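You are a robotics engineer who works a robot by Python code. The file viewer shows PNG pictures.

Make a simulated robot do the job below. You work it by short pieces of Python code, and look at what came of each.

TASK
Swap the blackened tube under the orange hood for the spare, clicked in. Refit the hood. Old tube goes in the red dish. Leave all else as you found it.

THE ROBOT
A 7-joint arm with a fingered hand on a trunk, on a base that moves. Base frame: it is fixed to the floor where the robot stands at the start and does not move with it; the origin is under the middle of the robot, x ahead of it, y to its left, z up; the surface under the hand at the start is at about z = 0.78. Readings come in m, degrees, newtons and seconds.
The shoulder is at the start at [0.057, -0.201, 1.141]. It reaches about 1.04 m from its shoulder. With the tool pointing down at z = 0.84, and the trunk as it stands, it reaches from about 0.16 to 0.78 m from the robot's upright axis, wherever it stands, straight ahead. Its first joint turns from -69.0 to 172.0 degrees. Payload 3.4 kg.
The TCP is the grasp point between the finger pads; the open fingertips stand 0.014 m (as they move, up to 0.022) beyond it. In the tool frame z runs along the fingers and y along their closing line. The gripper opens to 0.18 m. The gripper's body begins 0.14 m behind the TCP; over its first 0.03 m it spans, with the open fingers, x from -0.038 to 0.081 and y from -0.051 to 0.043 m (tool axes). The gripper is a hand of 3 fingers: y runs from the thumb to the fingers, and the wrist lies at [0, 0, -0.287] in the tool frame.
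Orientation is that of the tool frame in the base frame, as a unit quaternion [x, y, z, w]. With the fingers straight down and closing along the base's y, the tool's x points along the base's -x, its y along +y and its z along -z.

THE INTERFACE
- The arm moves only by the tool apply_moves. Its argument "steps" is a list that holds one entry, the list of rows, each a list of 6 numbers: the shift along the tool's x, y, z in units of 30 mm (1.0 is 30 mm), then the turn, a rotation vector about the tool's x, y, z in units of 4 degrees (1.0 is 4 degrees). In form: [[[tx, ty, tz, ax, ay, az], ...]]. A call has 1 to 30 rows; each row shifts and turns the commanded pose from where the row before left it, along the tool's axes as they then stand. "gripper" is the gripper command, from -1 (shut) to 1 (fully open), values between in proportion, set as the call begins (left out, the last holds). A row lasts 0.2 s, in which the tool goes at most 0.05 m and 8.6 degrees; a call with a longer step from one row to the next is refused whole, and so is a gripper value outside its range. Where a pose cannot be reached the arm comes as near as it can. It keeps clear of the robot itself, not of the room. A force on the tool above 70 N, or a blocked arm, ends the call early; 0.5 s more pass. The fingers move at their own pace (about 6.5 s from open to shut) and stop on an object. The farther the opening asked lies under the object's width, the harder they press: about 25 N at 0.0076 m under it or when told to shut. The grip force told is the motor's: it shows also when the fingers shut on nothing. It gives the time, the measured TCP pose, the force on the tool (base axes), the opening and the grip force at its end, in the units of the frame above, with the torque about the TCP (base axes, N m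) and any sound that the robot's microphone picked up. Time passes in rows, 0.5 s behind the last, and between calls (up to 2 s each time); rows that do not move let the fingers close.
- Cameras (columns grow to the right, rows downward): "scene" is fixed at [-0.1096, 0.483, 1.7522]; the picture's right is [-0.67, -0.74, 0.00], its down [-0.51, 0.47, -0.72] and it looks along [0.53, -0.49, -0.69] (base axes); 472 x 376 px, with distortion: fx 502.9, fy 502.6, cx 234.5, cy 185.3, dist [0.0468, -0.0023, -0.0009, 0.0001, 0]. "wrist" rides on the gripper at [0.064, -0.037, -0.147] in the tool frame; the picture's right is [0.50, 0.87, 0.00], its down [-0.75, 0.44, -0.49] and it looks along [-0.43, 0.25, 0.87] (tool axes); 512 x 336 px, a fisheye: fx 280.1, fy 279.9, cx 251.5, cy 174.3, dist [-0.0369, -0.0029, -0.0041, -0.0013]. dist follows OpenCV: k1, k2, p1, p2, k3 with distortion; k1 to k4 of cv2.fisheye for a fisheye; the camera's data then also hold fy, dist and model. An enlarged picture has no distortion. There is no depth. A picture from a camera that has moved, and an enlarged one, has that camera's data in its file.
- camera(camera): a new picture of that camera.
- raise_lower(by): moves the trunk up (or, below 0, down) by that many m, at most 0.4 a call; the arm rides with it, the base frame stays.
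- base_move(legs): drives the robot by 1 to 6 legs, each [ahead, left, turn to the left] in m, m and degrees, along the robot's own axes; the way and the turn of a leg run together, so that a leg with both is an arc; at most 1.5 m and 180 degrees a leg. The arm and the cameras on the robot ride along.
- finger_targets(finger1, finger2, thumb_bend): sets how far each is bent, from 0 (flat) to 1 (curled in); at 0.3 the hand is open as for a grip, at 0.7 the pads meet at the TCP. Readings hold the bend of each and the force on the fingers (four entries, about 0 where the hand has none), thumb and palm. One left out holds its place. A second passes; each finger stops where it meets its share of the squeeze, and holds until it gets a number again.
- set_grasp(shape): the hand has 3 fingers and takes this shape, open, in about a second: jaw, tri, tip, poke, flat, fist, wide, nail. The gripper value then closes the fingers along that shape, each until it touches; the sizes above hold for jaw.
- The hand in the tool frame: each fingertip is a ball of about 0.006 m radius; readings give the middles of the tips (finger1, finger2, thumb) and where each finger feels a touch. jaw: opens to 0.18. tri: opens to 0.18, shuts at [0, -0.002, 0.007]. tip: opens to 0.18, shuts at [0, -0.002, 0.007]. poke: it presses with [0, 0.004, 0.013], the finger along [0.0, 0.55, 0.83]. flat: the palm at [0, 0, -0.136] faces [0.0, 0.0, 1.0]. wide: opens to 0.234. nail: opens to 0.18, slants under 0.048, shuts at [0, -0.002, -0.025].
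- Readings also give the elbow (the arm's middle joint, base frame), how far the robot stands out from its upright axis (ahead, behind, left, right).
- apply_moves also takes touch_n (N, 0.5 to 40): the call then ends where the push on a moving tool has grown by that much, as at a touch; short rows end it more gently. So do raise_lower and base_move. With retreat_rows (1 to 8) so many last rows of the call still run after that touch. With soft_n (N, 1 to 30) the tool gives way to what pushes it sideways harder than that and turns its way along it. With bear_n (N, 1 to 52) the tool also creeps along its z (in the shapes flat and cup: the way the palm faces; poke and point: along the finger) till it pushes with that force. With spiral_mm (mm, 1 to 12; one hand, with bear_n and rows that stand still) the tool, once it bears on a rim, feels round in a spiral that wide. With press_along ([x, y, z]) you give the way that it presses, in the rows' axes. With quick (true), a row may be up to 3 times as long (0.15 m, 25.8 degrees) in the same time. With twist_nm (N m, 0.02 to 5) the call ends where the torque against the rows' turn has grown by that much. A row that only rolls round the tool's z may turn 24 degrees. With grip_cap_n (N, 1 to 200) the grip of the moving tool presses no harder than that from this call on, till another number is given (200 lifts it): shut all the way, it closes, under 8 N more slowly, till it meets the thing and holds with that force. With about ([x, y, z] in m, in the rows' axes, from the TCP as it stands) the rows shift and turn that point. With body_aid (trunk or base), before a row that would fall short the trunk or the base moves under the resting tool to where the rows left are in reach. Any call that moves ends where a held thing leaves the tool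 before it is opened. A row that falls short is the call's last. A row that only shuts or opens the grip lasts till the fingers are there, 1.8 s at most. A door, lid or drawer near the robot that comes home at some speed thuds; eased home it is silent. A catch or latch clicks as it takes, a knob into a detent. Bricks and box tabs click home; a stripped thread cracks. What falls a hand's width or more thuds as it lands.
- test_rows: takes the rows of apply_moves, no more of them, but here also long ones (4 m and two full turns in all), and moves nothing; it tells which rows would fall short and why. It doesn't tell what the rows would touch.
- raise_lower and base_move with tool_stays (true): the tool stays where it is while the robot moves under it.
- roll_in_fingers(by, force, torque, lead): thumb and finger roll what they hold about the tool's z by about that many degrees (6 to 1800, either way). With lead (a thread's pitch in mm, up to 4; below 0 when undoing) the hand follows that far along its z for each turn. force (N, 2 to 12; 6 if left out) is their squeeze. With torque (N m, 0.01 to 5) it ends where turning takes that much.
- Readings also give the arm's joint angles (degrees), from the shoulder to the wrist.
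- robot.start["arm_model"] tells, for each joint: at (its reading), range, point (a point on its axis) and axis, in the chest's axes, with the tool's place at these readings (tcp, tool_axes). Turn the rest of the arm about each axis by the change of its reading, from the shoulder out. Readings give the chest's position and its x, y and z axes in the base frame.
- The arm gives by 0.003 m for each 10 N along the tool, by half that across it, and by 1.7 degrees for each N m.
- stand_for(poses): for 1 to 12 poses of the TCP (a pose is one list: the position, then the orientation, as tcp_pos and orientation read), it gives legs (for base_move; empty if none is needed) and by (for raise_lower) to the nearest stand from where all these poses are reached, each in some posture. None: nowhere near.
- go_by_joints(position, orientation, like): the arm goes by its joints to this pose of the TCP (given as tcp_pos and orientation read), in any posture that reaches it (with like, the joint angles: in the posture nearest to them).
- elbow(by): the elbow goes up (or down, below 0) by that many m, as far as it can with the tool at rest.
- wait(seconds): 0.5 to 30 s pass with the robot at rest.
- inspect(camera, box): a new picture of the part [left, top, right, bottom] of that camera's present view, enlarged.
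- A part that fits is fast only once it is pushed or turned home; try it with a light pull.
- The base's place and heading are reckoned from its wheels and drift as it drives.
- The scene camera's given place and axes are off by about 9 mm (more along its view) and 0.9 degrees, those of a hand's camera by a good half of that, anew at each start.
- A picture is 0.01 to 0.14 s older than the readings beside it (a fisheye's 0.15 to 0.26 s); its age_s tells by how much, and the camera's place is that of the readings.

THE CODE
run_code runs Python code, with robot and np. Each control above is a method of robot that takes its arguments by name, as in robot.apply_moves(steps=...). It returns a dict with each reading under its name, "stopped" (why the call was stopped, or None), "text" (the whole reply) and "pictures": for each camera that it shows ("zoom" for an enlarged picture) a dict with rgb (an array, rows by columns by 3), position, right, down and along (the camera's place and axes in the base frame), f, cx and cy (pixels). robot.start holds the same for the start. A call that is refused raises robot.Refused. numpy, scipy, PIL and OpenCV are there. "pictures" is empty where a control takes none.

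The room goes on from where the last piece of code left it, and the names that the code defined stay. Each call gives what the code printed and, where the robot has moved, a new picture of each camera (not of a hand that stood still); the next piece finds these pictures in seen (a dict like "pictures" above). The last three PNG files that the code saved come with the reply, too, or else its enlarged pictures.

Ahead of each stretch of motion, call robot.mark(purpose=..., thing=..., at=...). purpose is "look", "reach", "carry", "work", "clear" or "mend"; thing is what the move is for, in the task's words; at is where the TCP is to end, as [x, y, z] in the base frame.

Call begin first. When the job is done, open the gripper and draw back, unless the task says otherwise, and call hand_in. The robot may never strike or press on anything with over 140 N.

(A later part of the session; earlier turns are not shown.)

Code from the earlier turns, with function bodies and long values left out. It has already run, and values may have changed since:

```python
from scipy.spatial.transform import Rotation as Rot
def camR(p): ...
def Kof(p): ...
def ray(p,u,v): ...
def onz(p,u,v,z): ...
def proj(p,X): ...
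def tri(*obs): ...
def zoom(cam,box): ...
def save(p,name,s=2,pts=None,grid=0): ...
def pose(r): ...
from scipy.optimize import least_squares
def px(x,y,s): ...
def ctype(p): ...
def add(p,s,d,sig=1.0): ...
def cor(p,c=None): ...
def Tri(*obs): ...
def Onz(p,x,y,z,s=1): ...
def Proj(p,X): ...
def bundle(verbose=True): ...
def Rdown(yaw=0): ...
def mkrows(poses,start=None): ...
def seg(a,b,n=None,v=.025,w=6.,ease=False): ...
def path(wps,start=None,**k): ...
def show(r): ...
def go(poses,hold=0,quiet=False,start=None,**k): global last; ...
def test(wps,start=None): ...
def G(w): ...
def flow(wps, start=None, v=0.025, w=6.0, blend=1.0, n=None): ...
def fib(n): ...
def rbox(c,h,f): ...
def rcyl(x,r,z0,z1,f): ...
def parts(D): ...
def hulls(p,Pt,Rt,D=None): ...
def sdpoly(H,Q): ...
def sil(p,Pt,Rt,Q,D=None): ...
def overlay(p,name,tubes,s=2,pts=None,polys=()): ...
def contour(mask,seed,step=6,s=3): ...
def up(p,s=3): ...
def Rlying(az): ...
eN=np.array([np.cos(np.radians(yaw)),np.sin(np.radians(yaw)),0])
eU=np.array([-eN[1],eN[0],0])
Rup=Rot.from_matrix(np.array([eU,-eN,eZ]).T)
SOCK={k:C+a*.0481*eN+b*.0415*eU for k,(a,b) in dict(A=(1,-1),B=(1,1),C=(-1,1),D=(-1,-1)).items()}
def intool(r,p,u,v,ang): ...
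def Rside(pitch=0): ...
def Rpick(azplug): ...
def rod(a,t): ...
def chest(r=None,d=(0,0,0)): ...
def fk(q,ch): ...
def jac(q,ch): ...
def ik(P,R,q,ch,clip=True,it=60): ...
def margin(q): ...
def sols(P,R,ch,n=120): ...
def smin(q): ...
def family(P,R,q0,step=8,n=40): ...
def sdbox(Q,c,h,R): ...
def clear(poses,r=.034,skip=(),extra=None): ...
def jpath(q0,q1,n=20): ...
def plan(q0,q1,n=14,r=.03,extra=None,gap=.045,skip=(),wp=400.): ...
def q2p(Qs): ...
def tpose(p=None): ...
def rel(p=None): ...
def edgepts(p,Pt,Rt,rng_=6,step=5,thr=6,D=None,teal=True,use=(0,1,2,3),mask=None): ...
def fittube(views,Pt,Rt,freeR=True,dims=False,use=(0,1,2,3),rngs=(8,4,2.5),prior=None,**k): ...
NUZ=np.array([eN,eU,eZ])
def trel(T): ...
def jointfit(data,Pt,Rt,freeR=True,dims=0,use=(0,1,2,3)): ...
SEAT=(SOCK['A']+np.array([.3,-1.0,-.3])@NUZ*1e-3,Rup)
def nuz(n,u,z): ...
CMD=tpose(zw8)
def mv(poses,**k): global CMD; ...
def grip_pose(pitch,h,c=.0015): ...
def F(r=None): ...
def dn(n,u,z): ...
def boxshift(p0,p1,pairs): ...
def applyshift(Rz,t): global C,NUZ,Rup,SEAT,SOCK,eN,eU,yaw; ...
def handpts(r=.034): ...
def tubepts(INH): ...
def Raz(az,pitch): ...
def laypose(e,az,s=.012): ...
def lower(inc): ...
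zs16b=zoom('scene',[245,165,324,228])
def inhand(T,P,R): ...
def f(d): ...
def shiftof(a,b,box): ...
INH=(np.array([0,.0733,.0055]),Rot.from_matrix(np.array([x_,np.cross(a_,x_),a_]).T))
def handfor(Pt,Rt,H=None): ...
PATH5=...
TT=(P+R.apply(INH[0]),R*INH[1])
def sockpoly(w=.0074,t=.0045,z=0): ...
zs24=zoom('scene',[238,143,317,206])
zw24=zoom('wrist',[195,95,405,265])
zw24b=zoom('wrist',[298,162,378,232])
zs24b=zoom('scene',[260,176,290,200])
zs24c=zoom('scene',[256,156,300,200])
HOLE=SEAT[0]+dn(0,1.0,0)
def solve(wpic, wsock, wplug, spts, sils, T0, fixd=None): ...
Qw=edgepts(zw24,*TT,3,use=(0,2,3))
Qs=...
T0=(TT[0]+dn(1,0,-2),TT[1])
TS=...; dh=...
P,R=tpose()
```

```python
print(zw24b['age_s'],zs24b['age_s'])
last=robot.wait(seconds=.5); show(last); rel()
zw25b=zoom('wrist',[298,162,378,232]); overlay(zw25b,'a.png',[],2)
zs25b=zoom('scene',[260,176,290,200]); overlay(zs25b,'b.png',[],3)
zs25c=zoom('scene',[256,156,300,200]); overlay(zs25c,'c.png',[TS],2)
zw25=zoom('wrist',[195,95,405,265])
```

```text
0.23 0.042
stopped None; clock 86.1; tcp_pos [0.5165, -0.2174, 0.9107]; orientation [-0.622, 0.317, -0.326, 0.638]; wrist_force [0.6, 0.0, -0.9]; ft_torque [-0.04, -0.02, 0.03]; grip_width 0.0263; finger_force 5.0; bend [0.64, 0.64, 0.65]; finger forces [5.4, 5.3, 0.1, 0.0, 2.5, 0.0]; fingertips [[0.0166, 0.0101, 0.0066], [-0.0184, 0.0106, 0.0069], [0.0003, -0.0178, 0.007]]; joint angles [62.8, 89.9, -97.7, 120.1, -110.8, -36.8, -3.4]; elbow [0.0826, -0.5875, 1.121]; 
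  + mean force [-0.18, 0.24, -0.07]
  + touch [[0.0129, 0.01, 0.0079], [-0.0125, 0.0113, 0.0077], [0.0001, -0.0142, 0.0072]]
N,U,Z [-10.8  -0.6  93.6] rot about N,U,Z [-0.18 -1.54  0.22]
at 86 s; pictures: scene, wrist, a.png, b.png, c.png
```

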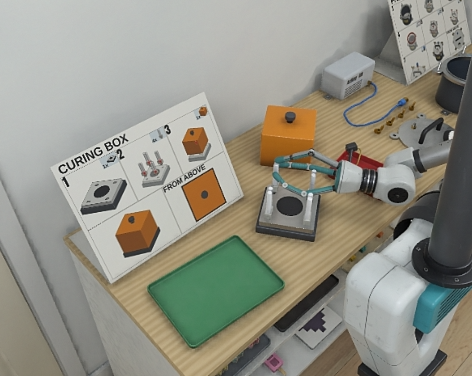

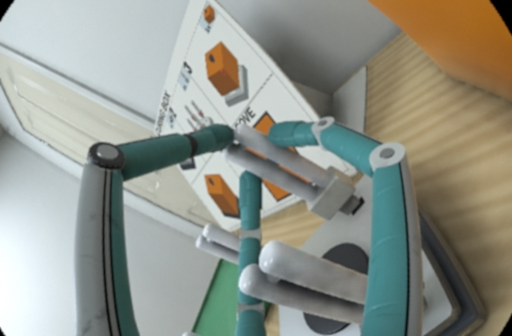

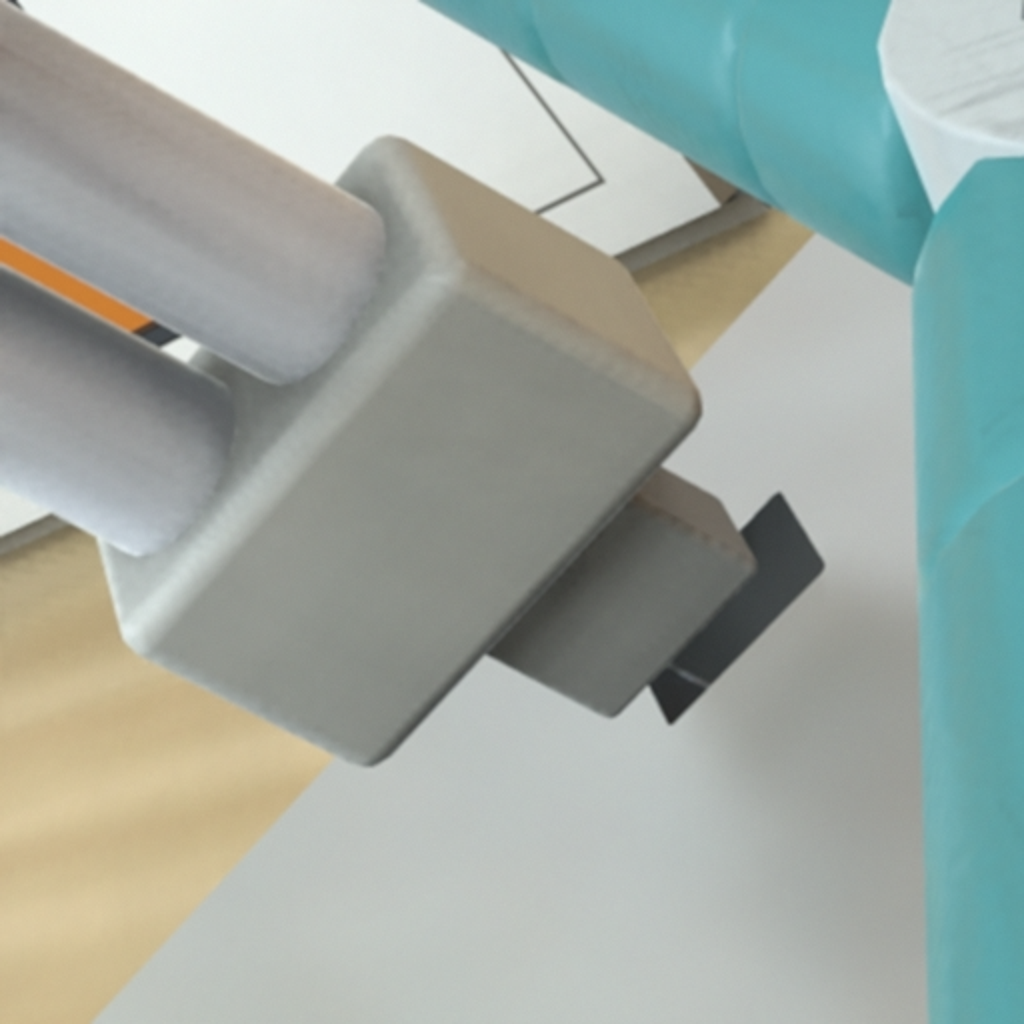

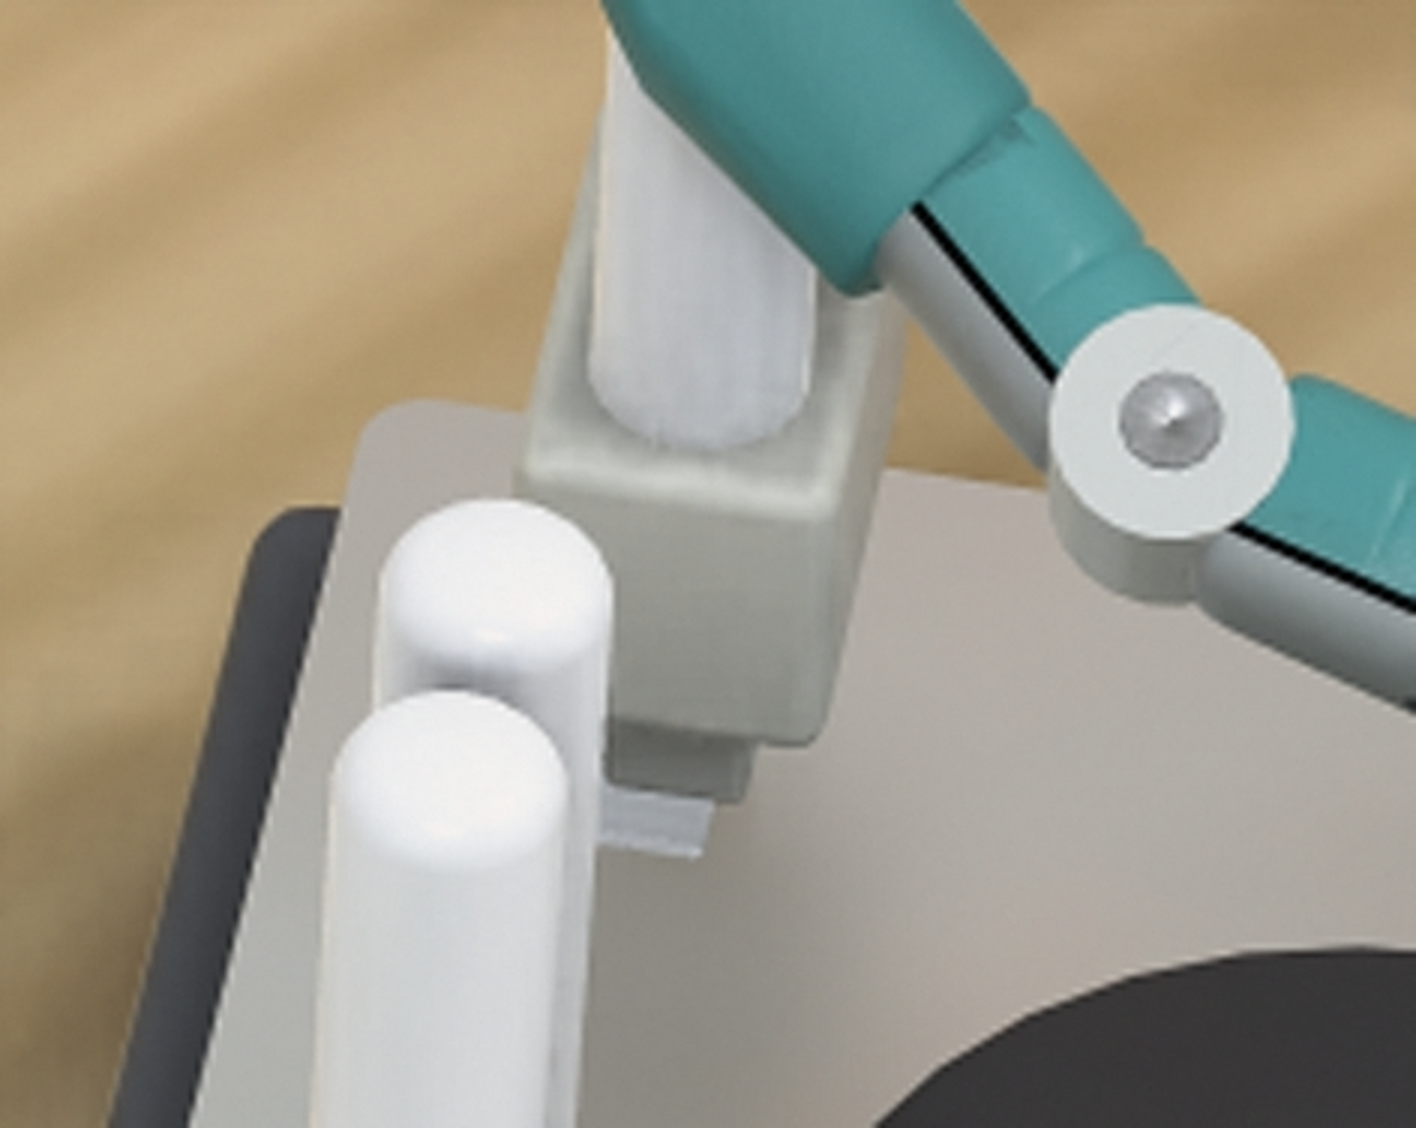

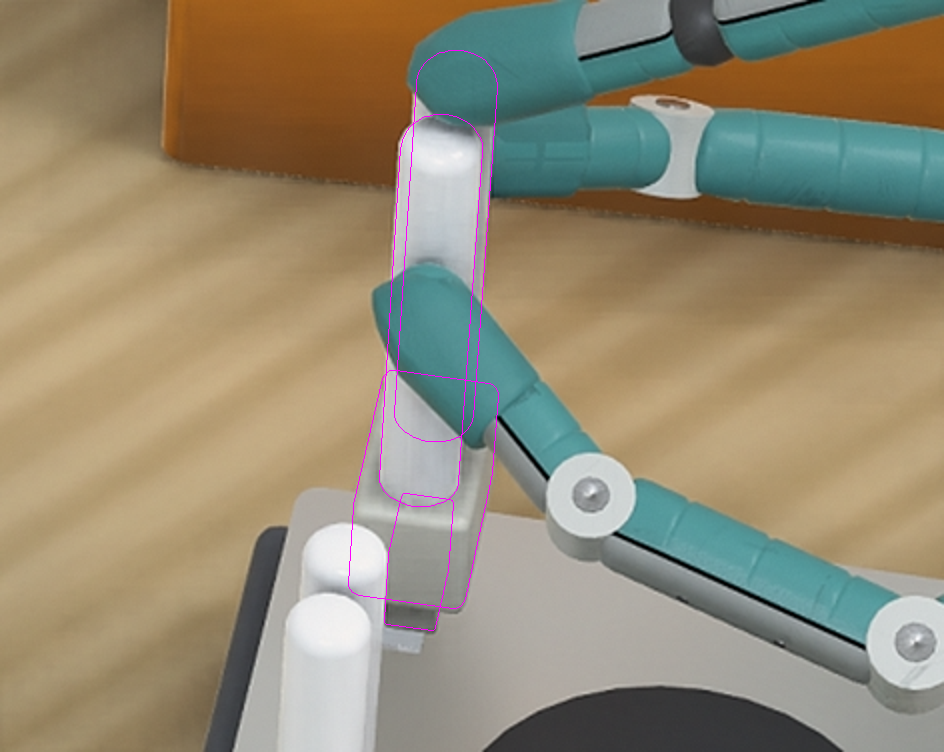

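```python
WPL={(1,-1):(613,719),(-1,-1):(760,570),(-1,1):(720,499)}
Qs25=Qs+np.array([-2,3])/3
TS,dh,DM,tip,hole=solve(zw25b,{(1,-1):(670,726),(-1,-1):(826,566),(-1,1):(780,491)},WPL,
  [(zs25b,'p',(1,-1),(743,805),.6),(zs25b,'p',(1,1),(605,785),1.2),(zs25b,'s',(1,-1),(701,859),.6),(zs16b,'s',(-1,-1),(554,454),.4)],[(zw25,Qw,3),(zs25c,Qs25,.6)],TS)
```

```text
rms [0.48, 0.56, 1.4, 0.28, 0.84, 0.47, 0.89] hand offset NUZ [ 0.3425  0.974  -2.1975] dims [ 7.2587  4.1088  6.7636  3.8114 13.3348 -0.4476]
tip-hole NUZ [-2.28  1.04  4.81] rot NUZ [0.18 0.37 0.01] sd [0.0572 0.0604 0.1401 0.1535 0.1103 0.4789]
at 86 s; pictures: none, as the robot has not moved
```

```python
r=mv([(CMD[0]+dn(1.3,-.6,-1.2),CMD[1]),(CMD[0]+dn(2.2,-1.0,-2.8),CMD[1])],hold=2); rel();F()
zw26b=zoom('wrist',[298,162,378,232]); overlay(zw26b,'a.png',[],2)
zs26b=zoom('scene',[260,176,290,200]); overlay(zs26b,'b.png',[],3)
```

```text
stopped None; clock 86.9; tcp_pos [0.5196, -0.2176, 0.907]; orientation [-0.622, 0.317, -0.326, 0.638]; wrist_force [0.8, -0.3, -0.5]; ft_torque [0.01, 0.01, -0.01]; grip_width 0.0263; finger_force 5.1; bend [0.64, 0.64, 0.65]; finger forces [5.3, 5.3, 0.1, 0.0, 2.5, 0.0]; fingertips [[0.0166, 0.0101, 0.0066], [-0.0184, 0.0106, 0.0069], [0.0003, -0.0178, 0.007]]; joint angles [62.6, 89.2, -97.6, 119.5, -110.7, -37.0, -3.4]; elbow [0.0841, -0.5857, 1.1194]; 
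  + mean force [0.0, -0.35, -0.74]
  + touch [[0.013, 0.0103, 0.0081], [-0.0136, 0.0109, 0.0082], [0.0005, -0.0136, 0.0076]]
  + joints allow a turn about the tool's z of [170.0, -170.0]
N,U,Z [-7.4 -1.8 90.1] rot about N,U,Z [-0.01 -1.49  0.15]
F NUZ end [ 0.5 -0.7 -0.5] mean [-0.2 -0.3 -0.7] M [ 0.01  0.   -0.01]
at 87 s; pictures: scene, wrist, a.png, b.png
```

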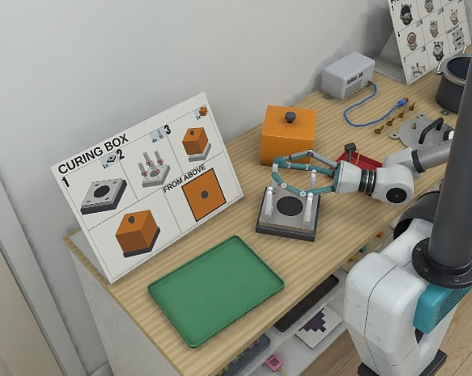

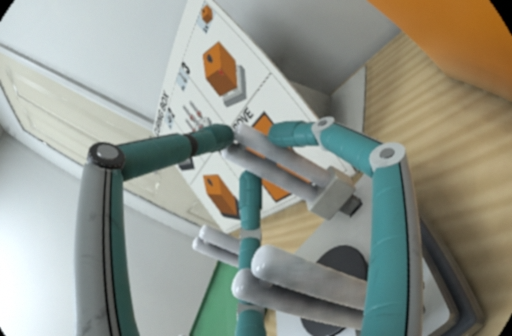

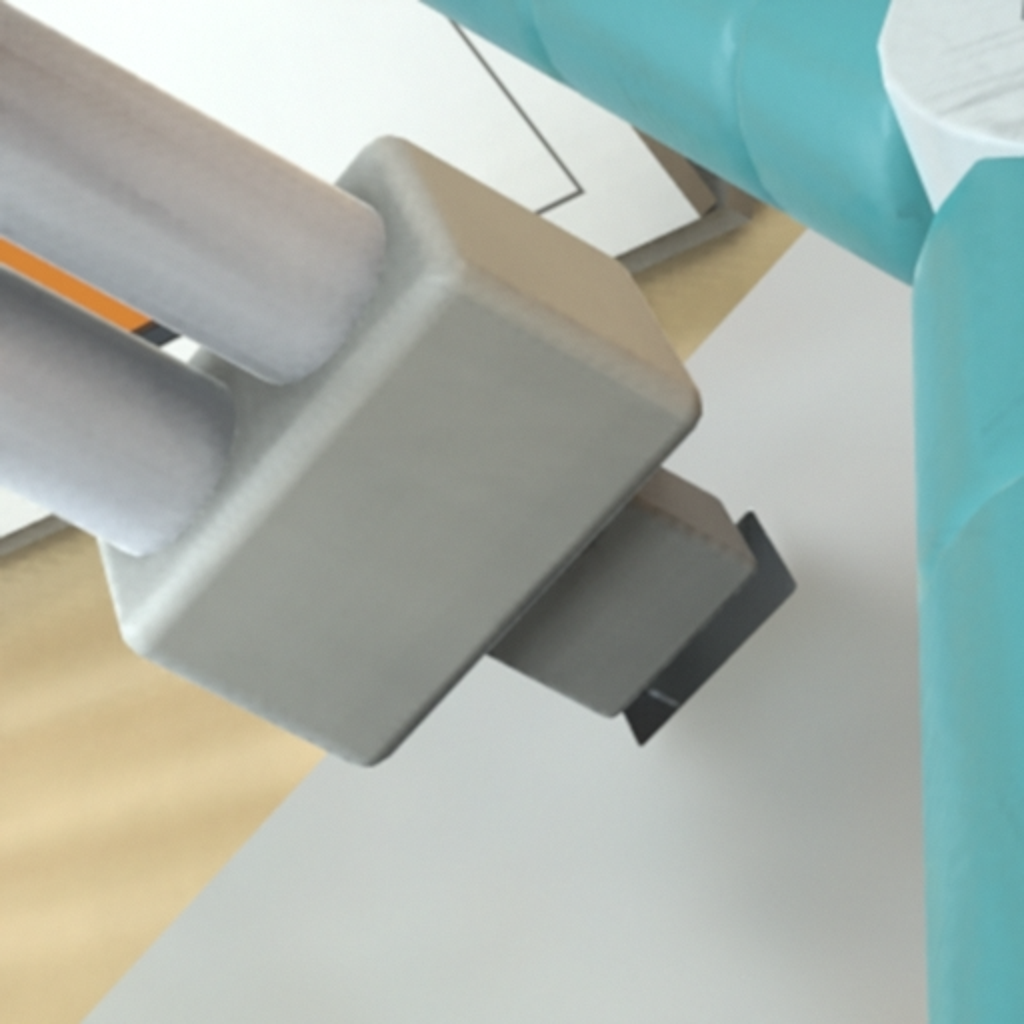

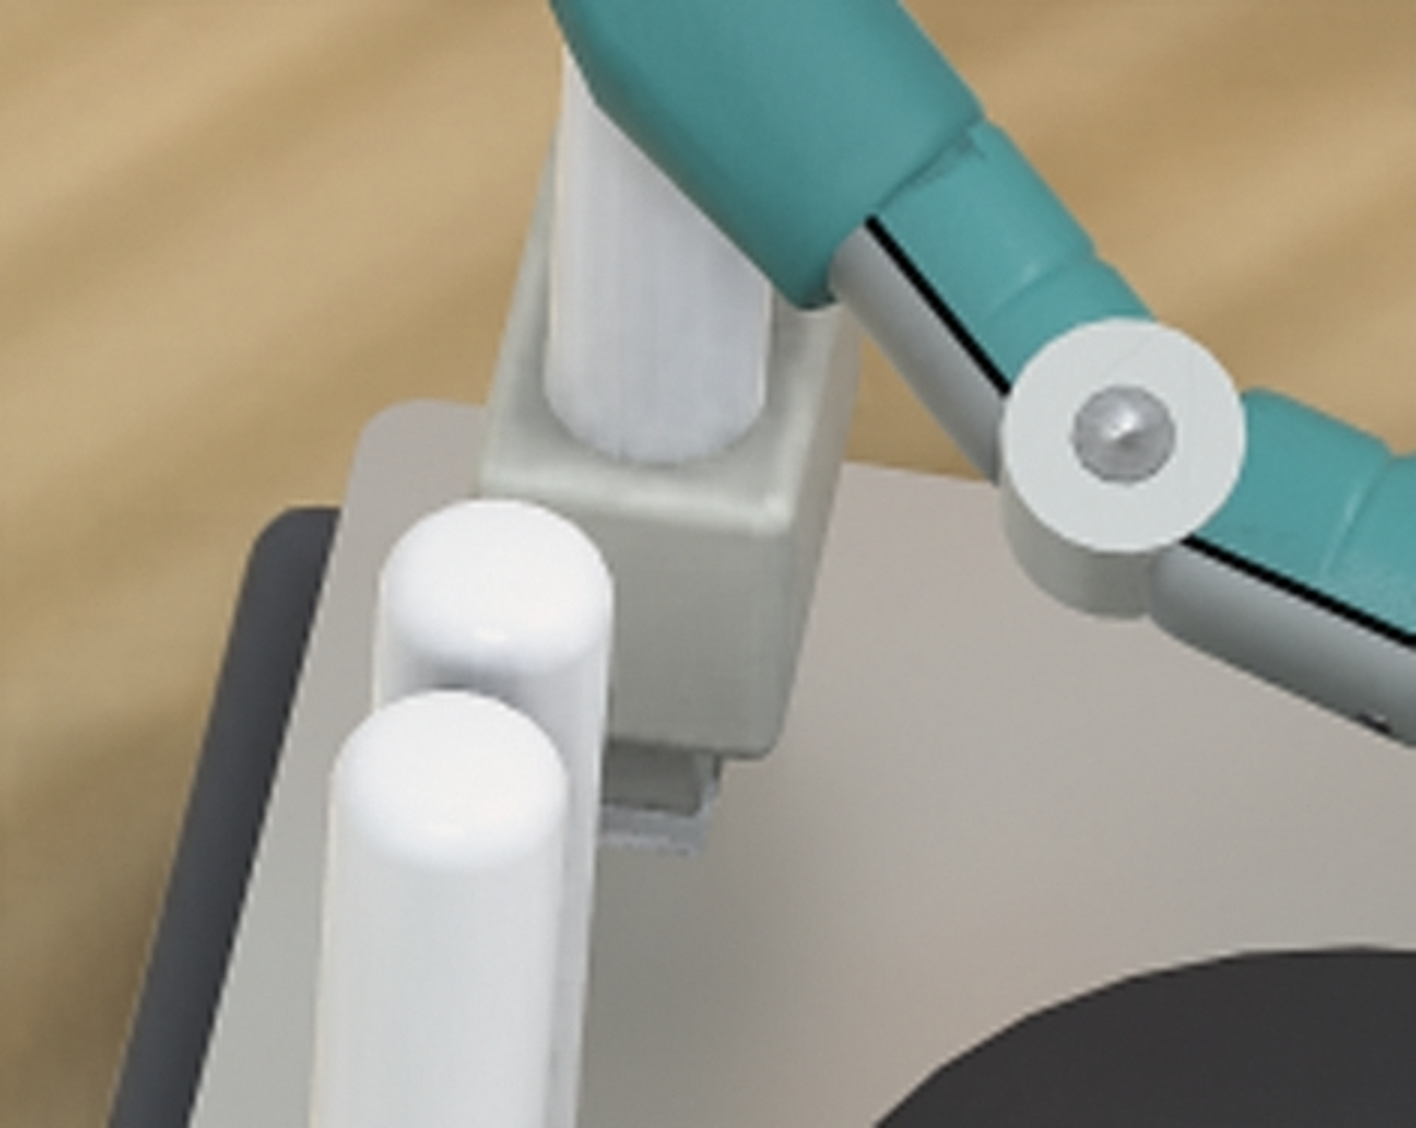

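```python
def quick(wp,ws,sp,sc):
    pw=[1,-1];
    def f(x):
        tipo=x[:3]@NUZ*1e-3; d=x[3:]@NUZ*1e-3; sw,st_,pw,pt_=DM[:4]*1e-3; r=[]
        for k,v in ws.items(): r+=list(Proj(wp,hole+k[0]*sw*eU+k[1]*st_*eN-d)[0]-px(*v,2))
        for k,v in WPL.items(): r+=list(Proj(wp,hole+tipo+k[0]*pw*eU+k[1]*pt_*eN-d)[0]-px(*v,2))
        r+=list((Proj(sp,hole+tipo+pw*eU-pt_*eN)[0]-Proj(sp,hole+sw*eU-st_*eN)[0])-(np.array(sc)-(701,859))/3)
        return np.r_[r,x[3:]/4]
    s=least_squares(f,np.zeros(6)); print('tip-hole',np.round(s.x[:3],2),'res',np.round(s.fun[:-3],1))
quick(zw26b,{(1,-1):(641,747),(-1,-1):(797,586),(-1,1):(752,511)},zs26b,(699,814))
```

```text
tip-hole [ 0.01 -0.25  2.64] res [ 0.   0.1  0.1  0.6 -0.  -0.3  0.8  0.2 -0.2 -0.4 -0.7 -0.3  0.4  0.6]
at 87 s; pictures: none, as the robot has not moved
```

```python
robot.mark(purpose='work',thing='spare tube',at=[float(x) for x in handfor(*SEAT)[0]])
c0=CMD
r=mv(seg(CMD,(CMD[0]+dn(0,.2,-7),CMD[1]),n=6),hold=2,touch_n=2); rel();F()
zw27b=zoom('wrist',[298,162,378,232]); overlay(zw27b,'a.png',[],2)
zs27b=zoom('scene',[260,176,290,200]); overlay(zs27b,'b.png',[],2)
```

```text
stopped None; clock 88.7; tcp_pos [0.5203, -0.2172, 0.9003]; orientation [-0.622, 0.317, -0.326, 0.638]; wrist_force [-0.9, 0.5, -0.2]; ft_torque [-0.01, -0.01, -0.02]; grip_width 0.0263; finger_force 5.4; bend [0.64, 0.64, 0.65]; finger forces [5.3, 5.4, 0.0, 0.0, 2.5, 0.1]; fingertips [[0.0166, 0.0101, 0.0066], [-0.0184, 0.0106, 0.0069], [0.0003, -0.0178, 0.007]]; joint angles [62.0, 88.5, -98.0, 118.6, -110.8, -37.8, -3.8]; elbow [0.0888, -0.5843, 1.1135]; 
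  + mean force [0.2, -0.09, -0.65]
  + touch [[0.0125, 0.0101, 0.0085], [-0.0127, 0.0119, 0.0078], [-0.0004, -0.0135, 0.0074]]
  + joints allow a turn about the tool's z of [170.0, -170.0]
N,U,Z [-7.4 -2.8 83.7] rot about N,U,Z [-0.06 -1.47  0.1 ]
F NUZ end [-0.4  0.9 -0.2] mean [ 0.1 -0.2 -0.6] M [-0.01 -0.   -0.02]
at 89 s; pictures: scene, wrist, a.png, b.png
```

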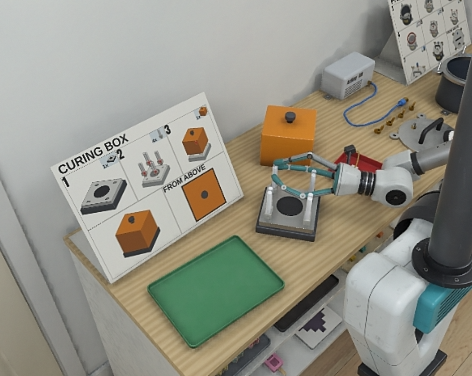

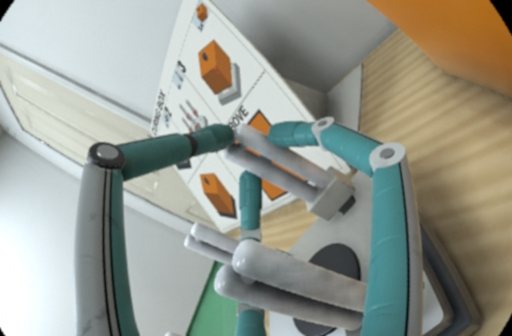

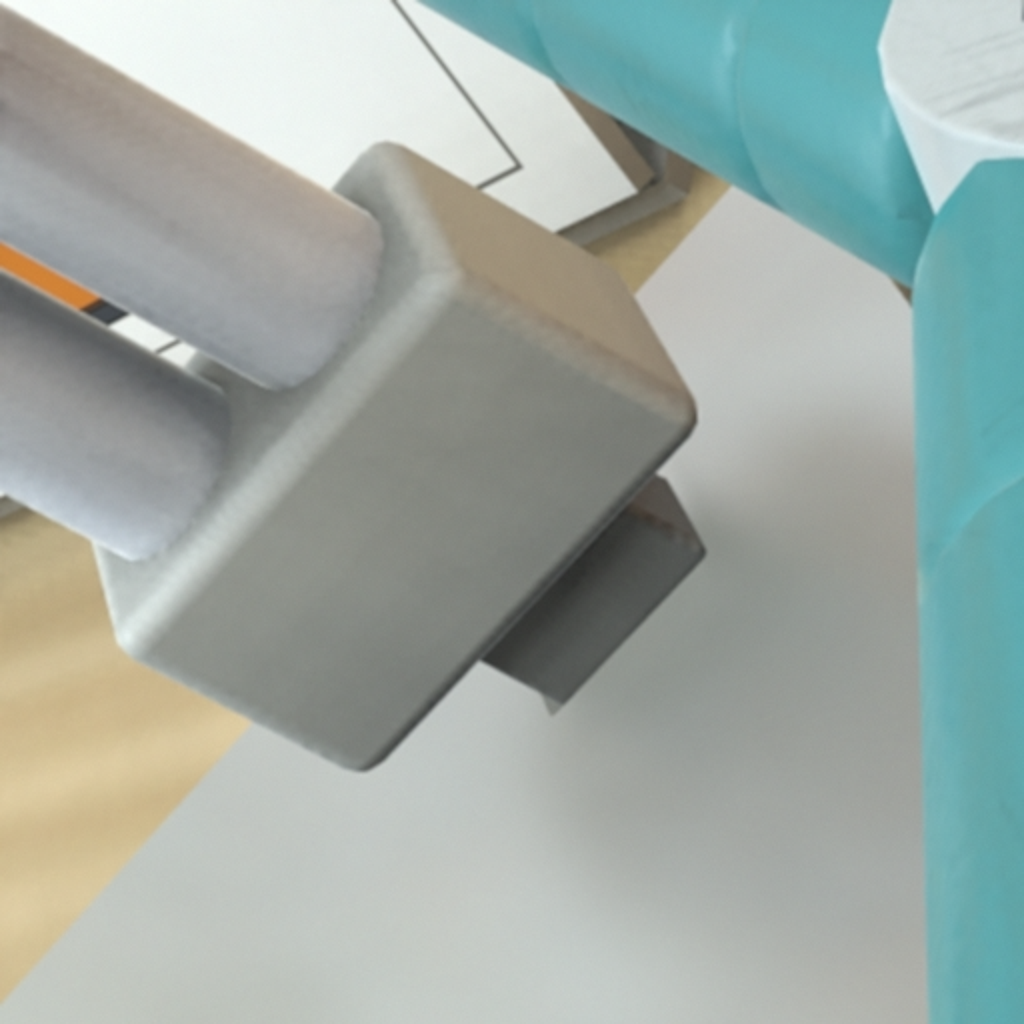

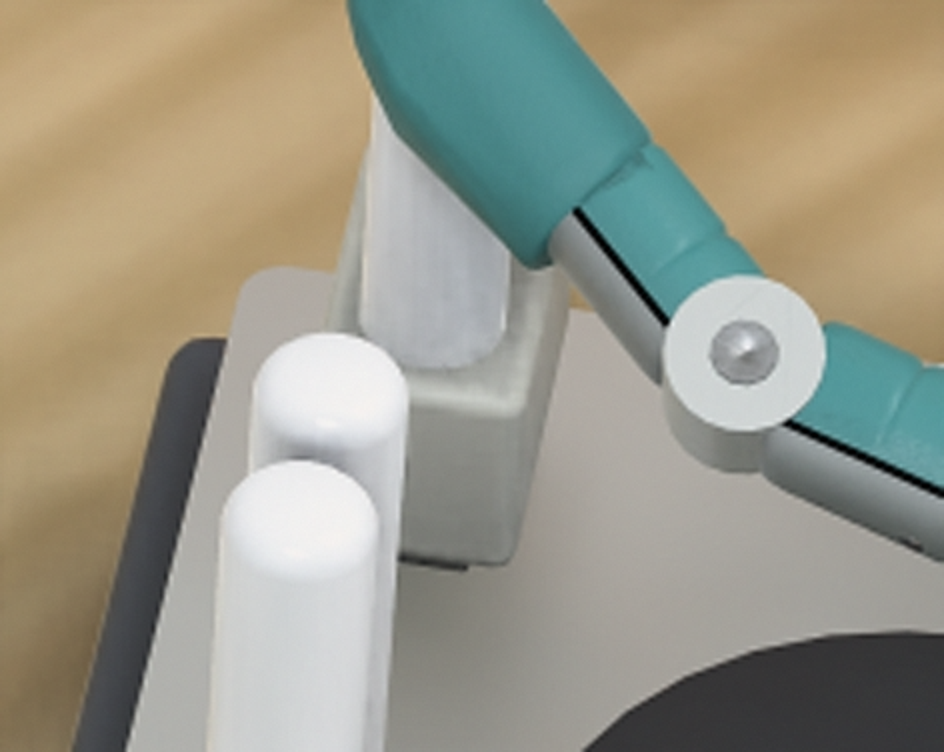

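```python
r=mv([(CMD[0]+dn(0,u,-z),CMD[1]) for u,z in ((.6,2),(1.0,4),(1.2,6),(1.3,7.5),(1.4,9),(1.4,10.2),(1.4,11.4))],hold=2); rel();F()
zw28b=zoom('wrist',[298,162,378,232]); overlay(zw28b,'a.png',[],2)
zs28c=zoom('scene',[256,156,300,200]); overlay(zs28c,'b.png',[SEAT],2)
```

```text
stopped None; clock 90.6; tcp_pos [0.5192, -0.2165, 0.8901]; orientation [-0.621, 0.316, -0.327, 0.639]; wrist_force [-1.6, -1.5, 4.1]; ft_torque [0.01, -0.03, -0.01]; grip_width 0.0266; finger_force 5.4; bend [0.64, 0.64, 0.64]; finger forces [5.3, 4.8, 0.0, 0.0, 4.5, 0.0]; fingertips [[0.0169, 0.0092, 0.0072], [-0.017, 0.0094, 0.0065], [-0.0003, -0.0192, 0.0068]]; joint angles [60.9, 87.2, -98.4, 117.5, -110.6, -39.3, -4.7]; elbow [0.0965, -0.5838, 1.1087]; 
  + mean force [-0.61, -2.02, 4.53]
  + touch [[0.0138, 0.009, 0.0081], [-0.0124, 0.0094, 0.0067], [0.0008, -0.0148, 0.0079]]
  + joints allow a turn about the tool's z of [170.0, -160.0]
  + heard snap
N,U,Z [-6.7 -1.  73.3] rot about N,U,Z [-0.17 -1.7   0.03]
F NUZ end [-2.2 -0.3  4.1] mean [-1.7 -1.3  4.5] M [-0.01 -0.03 -0.01]
at 91 s; pictures: scene, wrist, a.png, b.png
```

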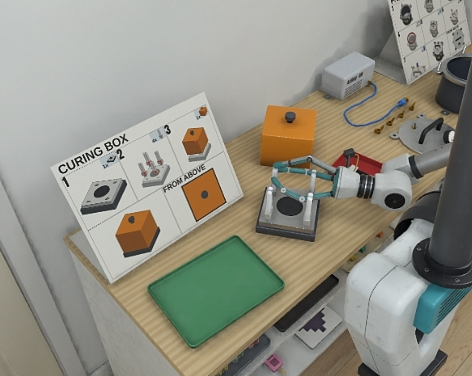

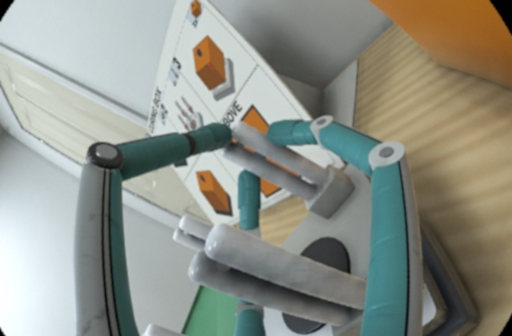

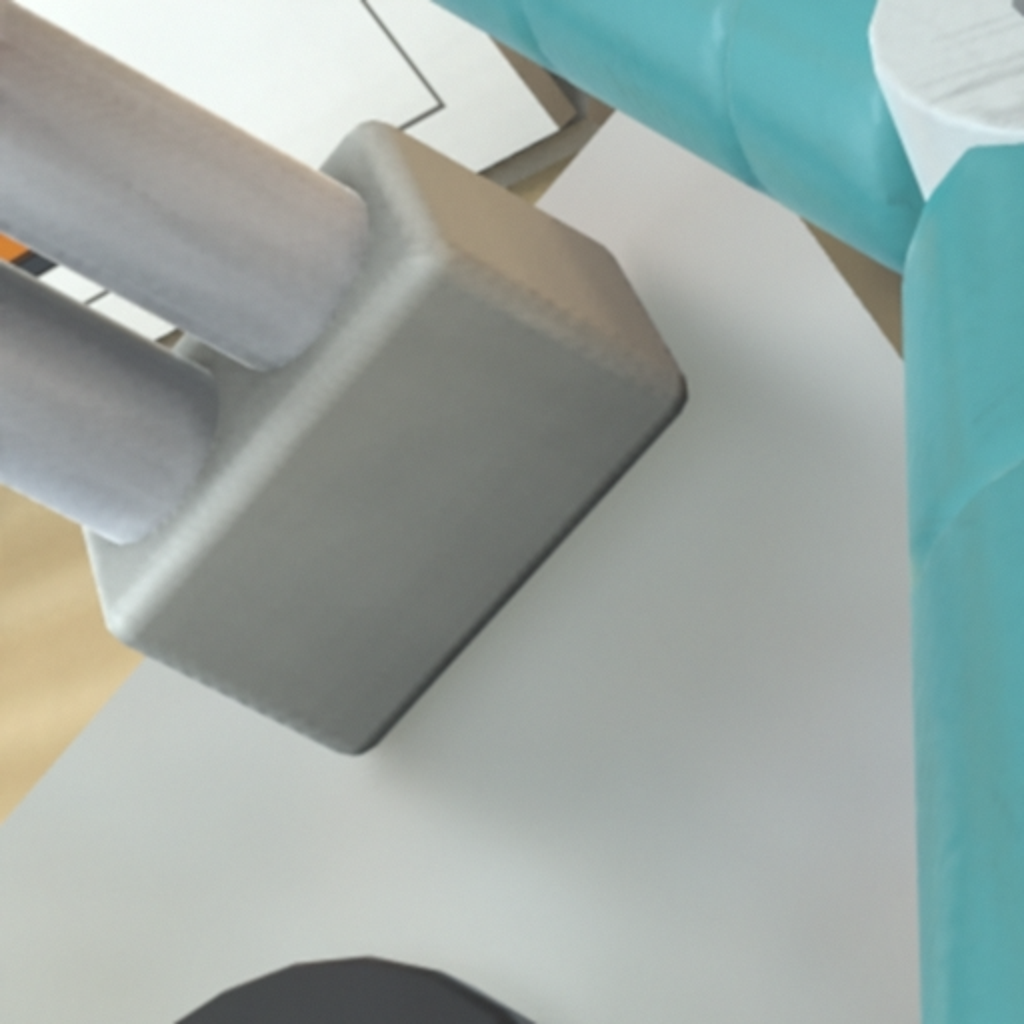

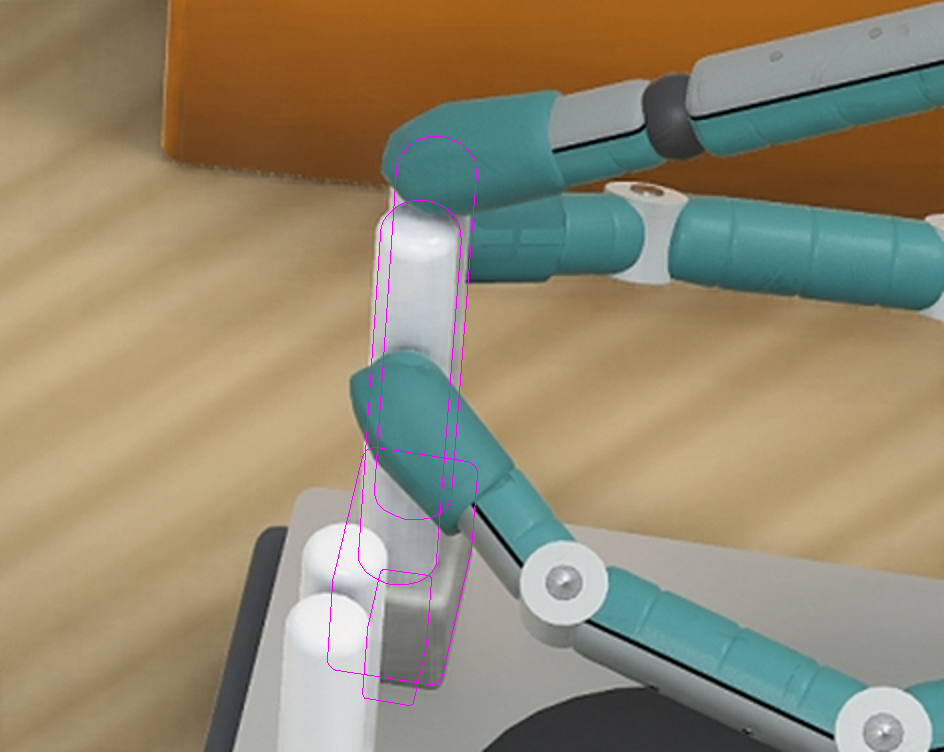

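```python
robot.mark(purpose='work',thing='spare tube',at=[float(x) for x in np.array(last['tcp_pos'])+[0,0,.0035]])
r=mv(seg(CMD,(CMD[0]+dn(-.5,-.2,3.6),CMD[1]),n=3),hold=3); rel();F()
zw29b=zoom('wrist',[298,162,378,232]); overlay(zw29b,'a.png',[],2)
zs29c=zoom('scene',[256,156,300,200]); overlay(zs29c,'b.png',[SEAT],2)
```

```text
stopped None; clock 91.9; tcp_pos [0.5198, -0.2169, 0.8923]; orientation [-0.622, 0.316, -0.327, 0.637]; wrist_force [-0.9, -1.3, -0.3]; ft_torque [-0.02, 0.07, 0.02]; grip_width 0.0262; finger_force 5.2; bend [0.64, 0.64, 0.65]; finger forces [5.7, 5.4, 0.0, 0.0, 3.0, 0.1]; fingertips [[0.0169, 0.01, 0.0064], [-0.0166, 0.0102, 0.0074], [0.0006, -0.018, 0.0071]]; joint angles [61.1, 87.7, -98.2, 117.9, -110.7, -38.8, -4.5]; elbow [0.0938, -0.587, 1.1108]; 
  + mean force [-1.14, -0.86, -0.1]
  + touch [[0.0133, 0.0105, 0.0083], [-0.0136, 0.0102, 0.0079], [0.0, -0.0137, 0.0064]]
  + joints allow a turn about the tool's z of [170.0, -170.0]
N,U,Z [-8.5 -1.6 76.2] rot about N,U,Z [-0.2  -1.51  0.05]
F NUZ end [-1.5 -0.5 -0.3] mean [-1.4 -0.  -0.1] M [0.02 0.07 0.02]
at 92 s; pictures: scene, wrist, a.png, b.png
```

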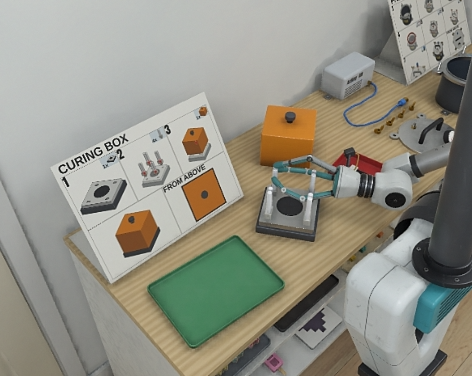

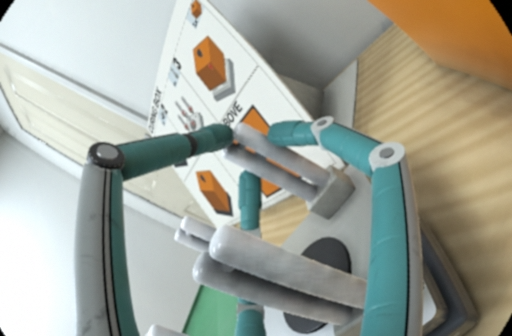

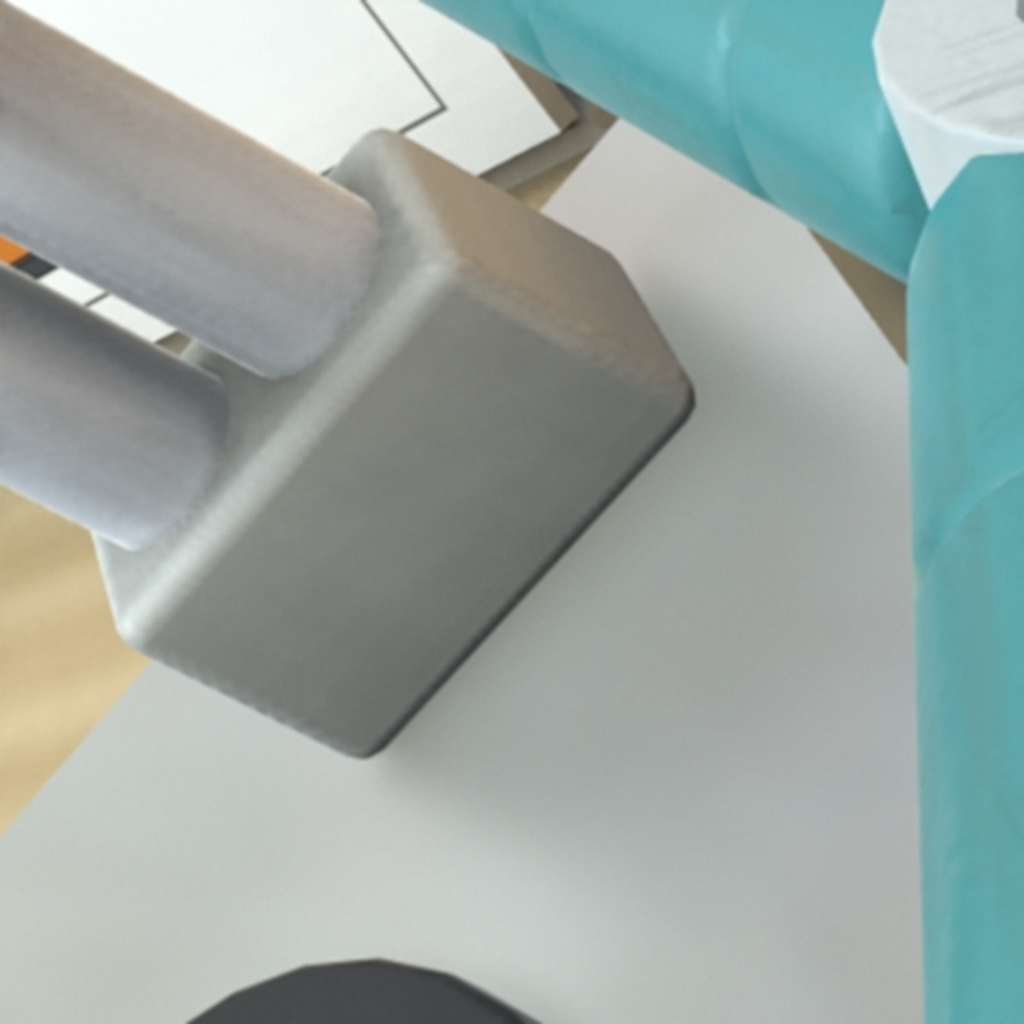

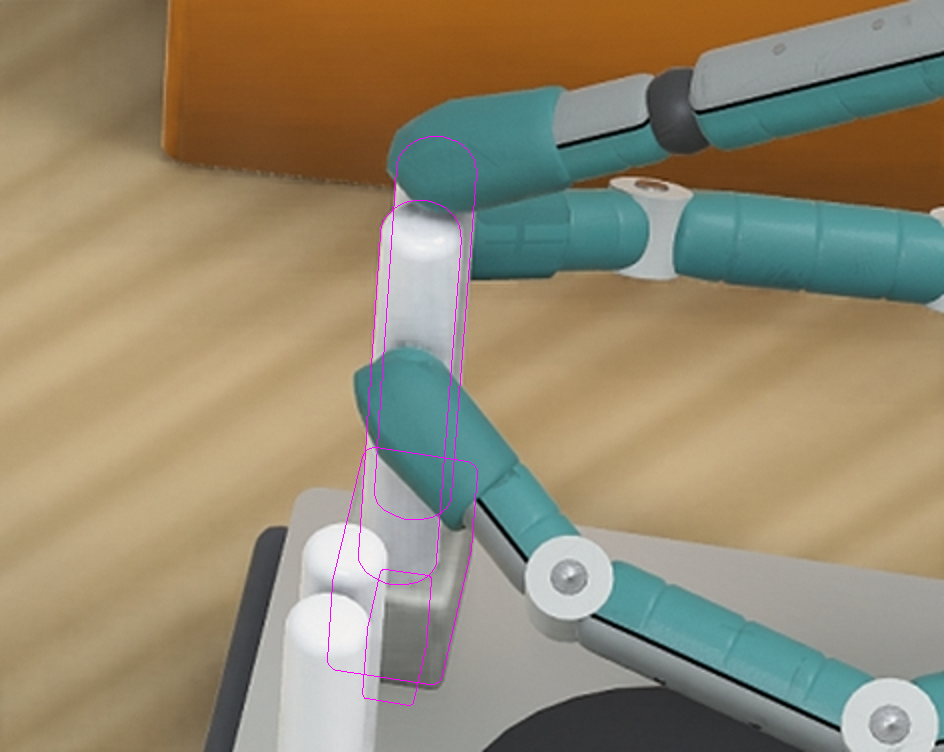

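```python
r=mv(seg(CMD,(CMD[0]+dn(-.4,0,1.4),CMD[1]),n=2),hold=3); rel();F()
zw30b=zoom('wrist',[298,162,378,232]); overlay(zw30b,'a.png',[],1)
zs30c=zoom('scene',[256,156,300,200]); overlay(zs30c,'b.png',[SEAT],2)
```

```text
stopped None; clock 93.0; tcp_pos [0.5196, -0.2167, 0.8928]; orientation [-0.622, 0.316, -0.327, 0.637]; wrist_force [-0.6, -1.6, -1.2]; ft_torque [0.0, 0.03, 0.0]; grip_width 0.0261; finger_force 4.8; bend [0.64, 0.64, 0.65]; finger forces [6.0, 5.4, 0.1, 0.0, 2.6, 0.0]; fingertips [[0.0169, 0.01, 0.0064], [-0.0173, 0.0109, 0.0073], [-0.0005, -0.0168, 0.007]]; joint angles [61.1, 87.8, -98.2, 118.0, -110.6, -38.7, -4.6]; elbow [0.0931, -0.5823, 1.1097]; 
  + mean force [-0.71, -1.93, -0.97]
  + touch [[0.013, 0.0097, 0.0083], [-0.0126, 0.0107, 0.0082], [-0.0003, -0.0132, 0.0072]]
  + joints allow a turn about the tool's z of [170.0, -170.0]
N,U,Z [-8.5 -1.4 76.7] rot about N,U,Z [-0.17 -1.5   0.06]
F NUZ end [-1.4 -0.9 -1.2] mean [-1.7 -1.1 -1. ] M [0.02 0.02 0.  ]
at 93 s; pictures: scene, wrist, a.png, b.png
```

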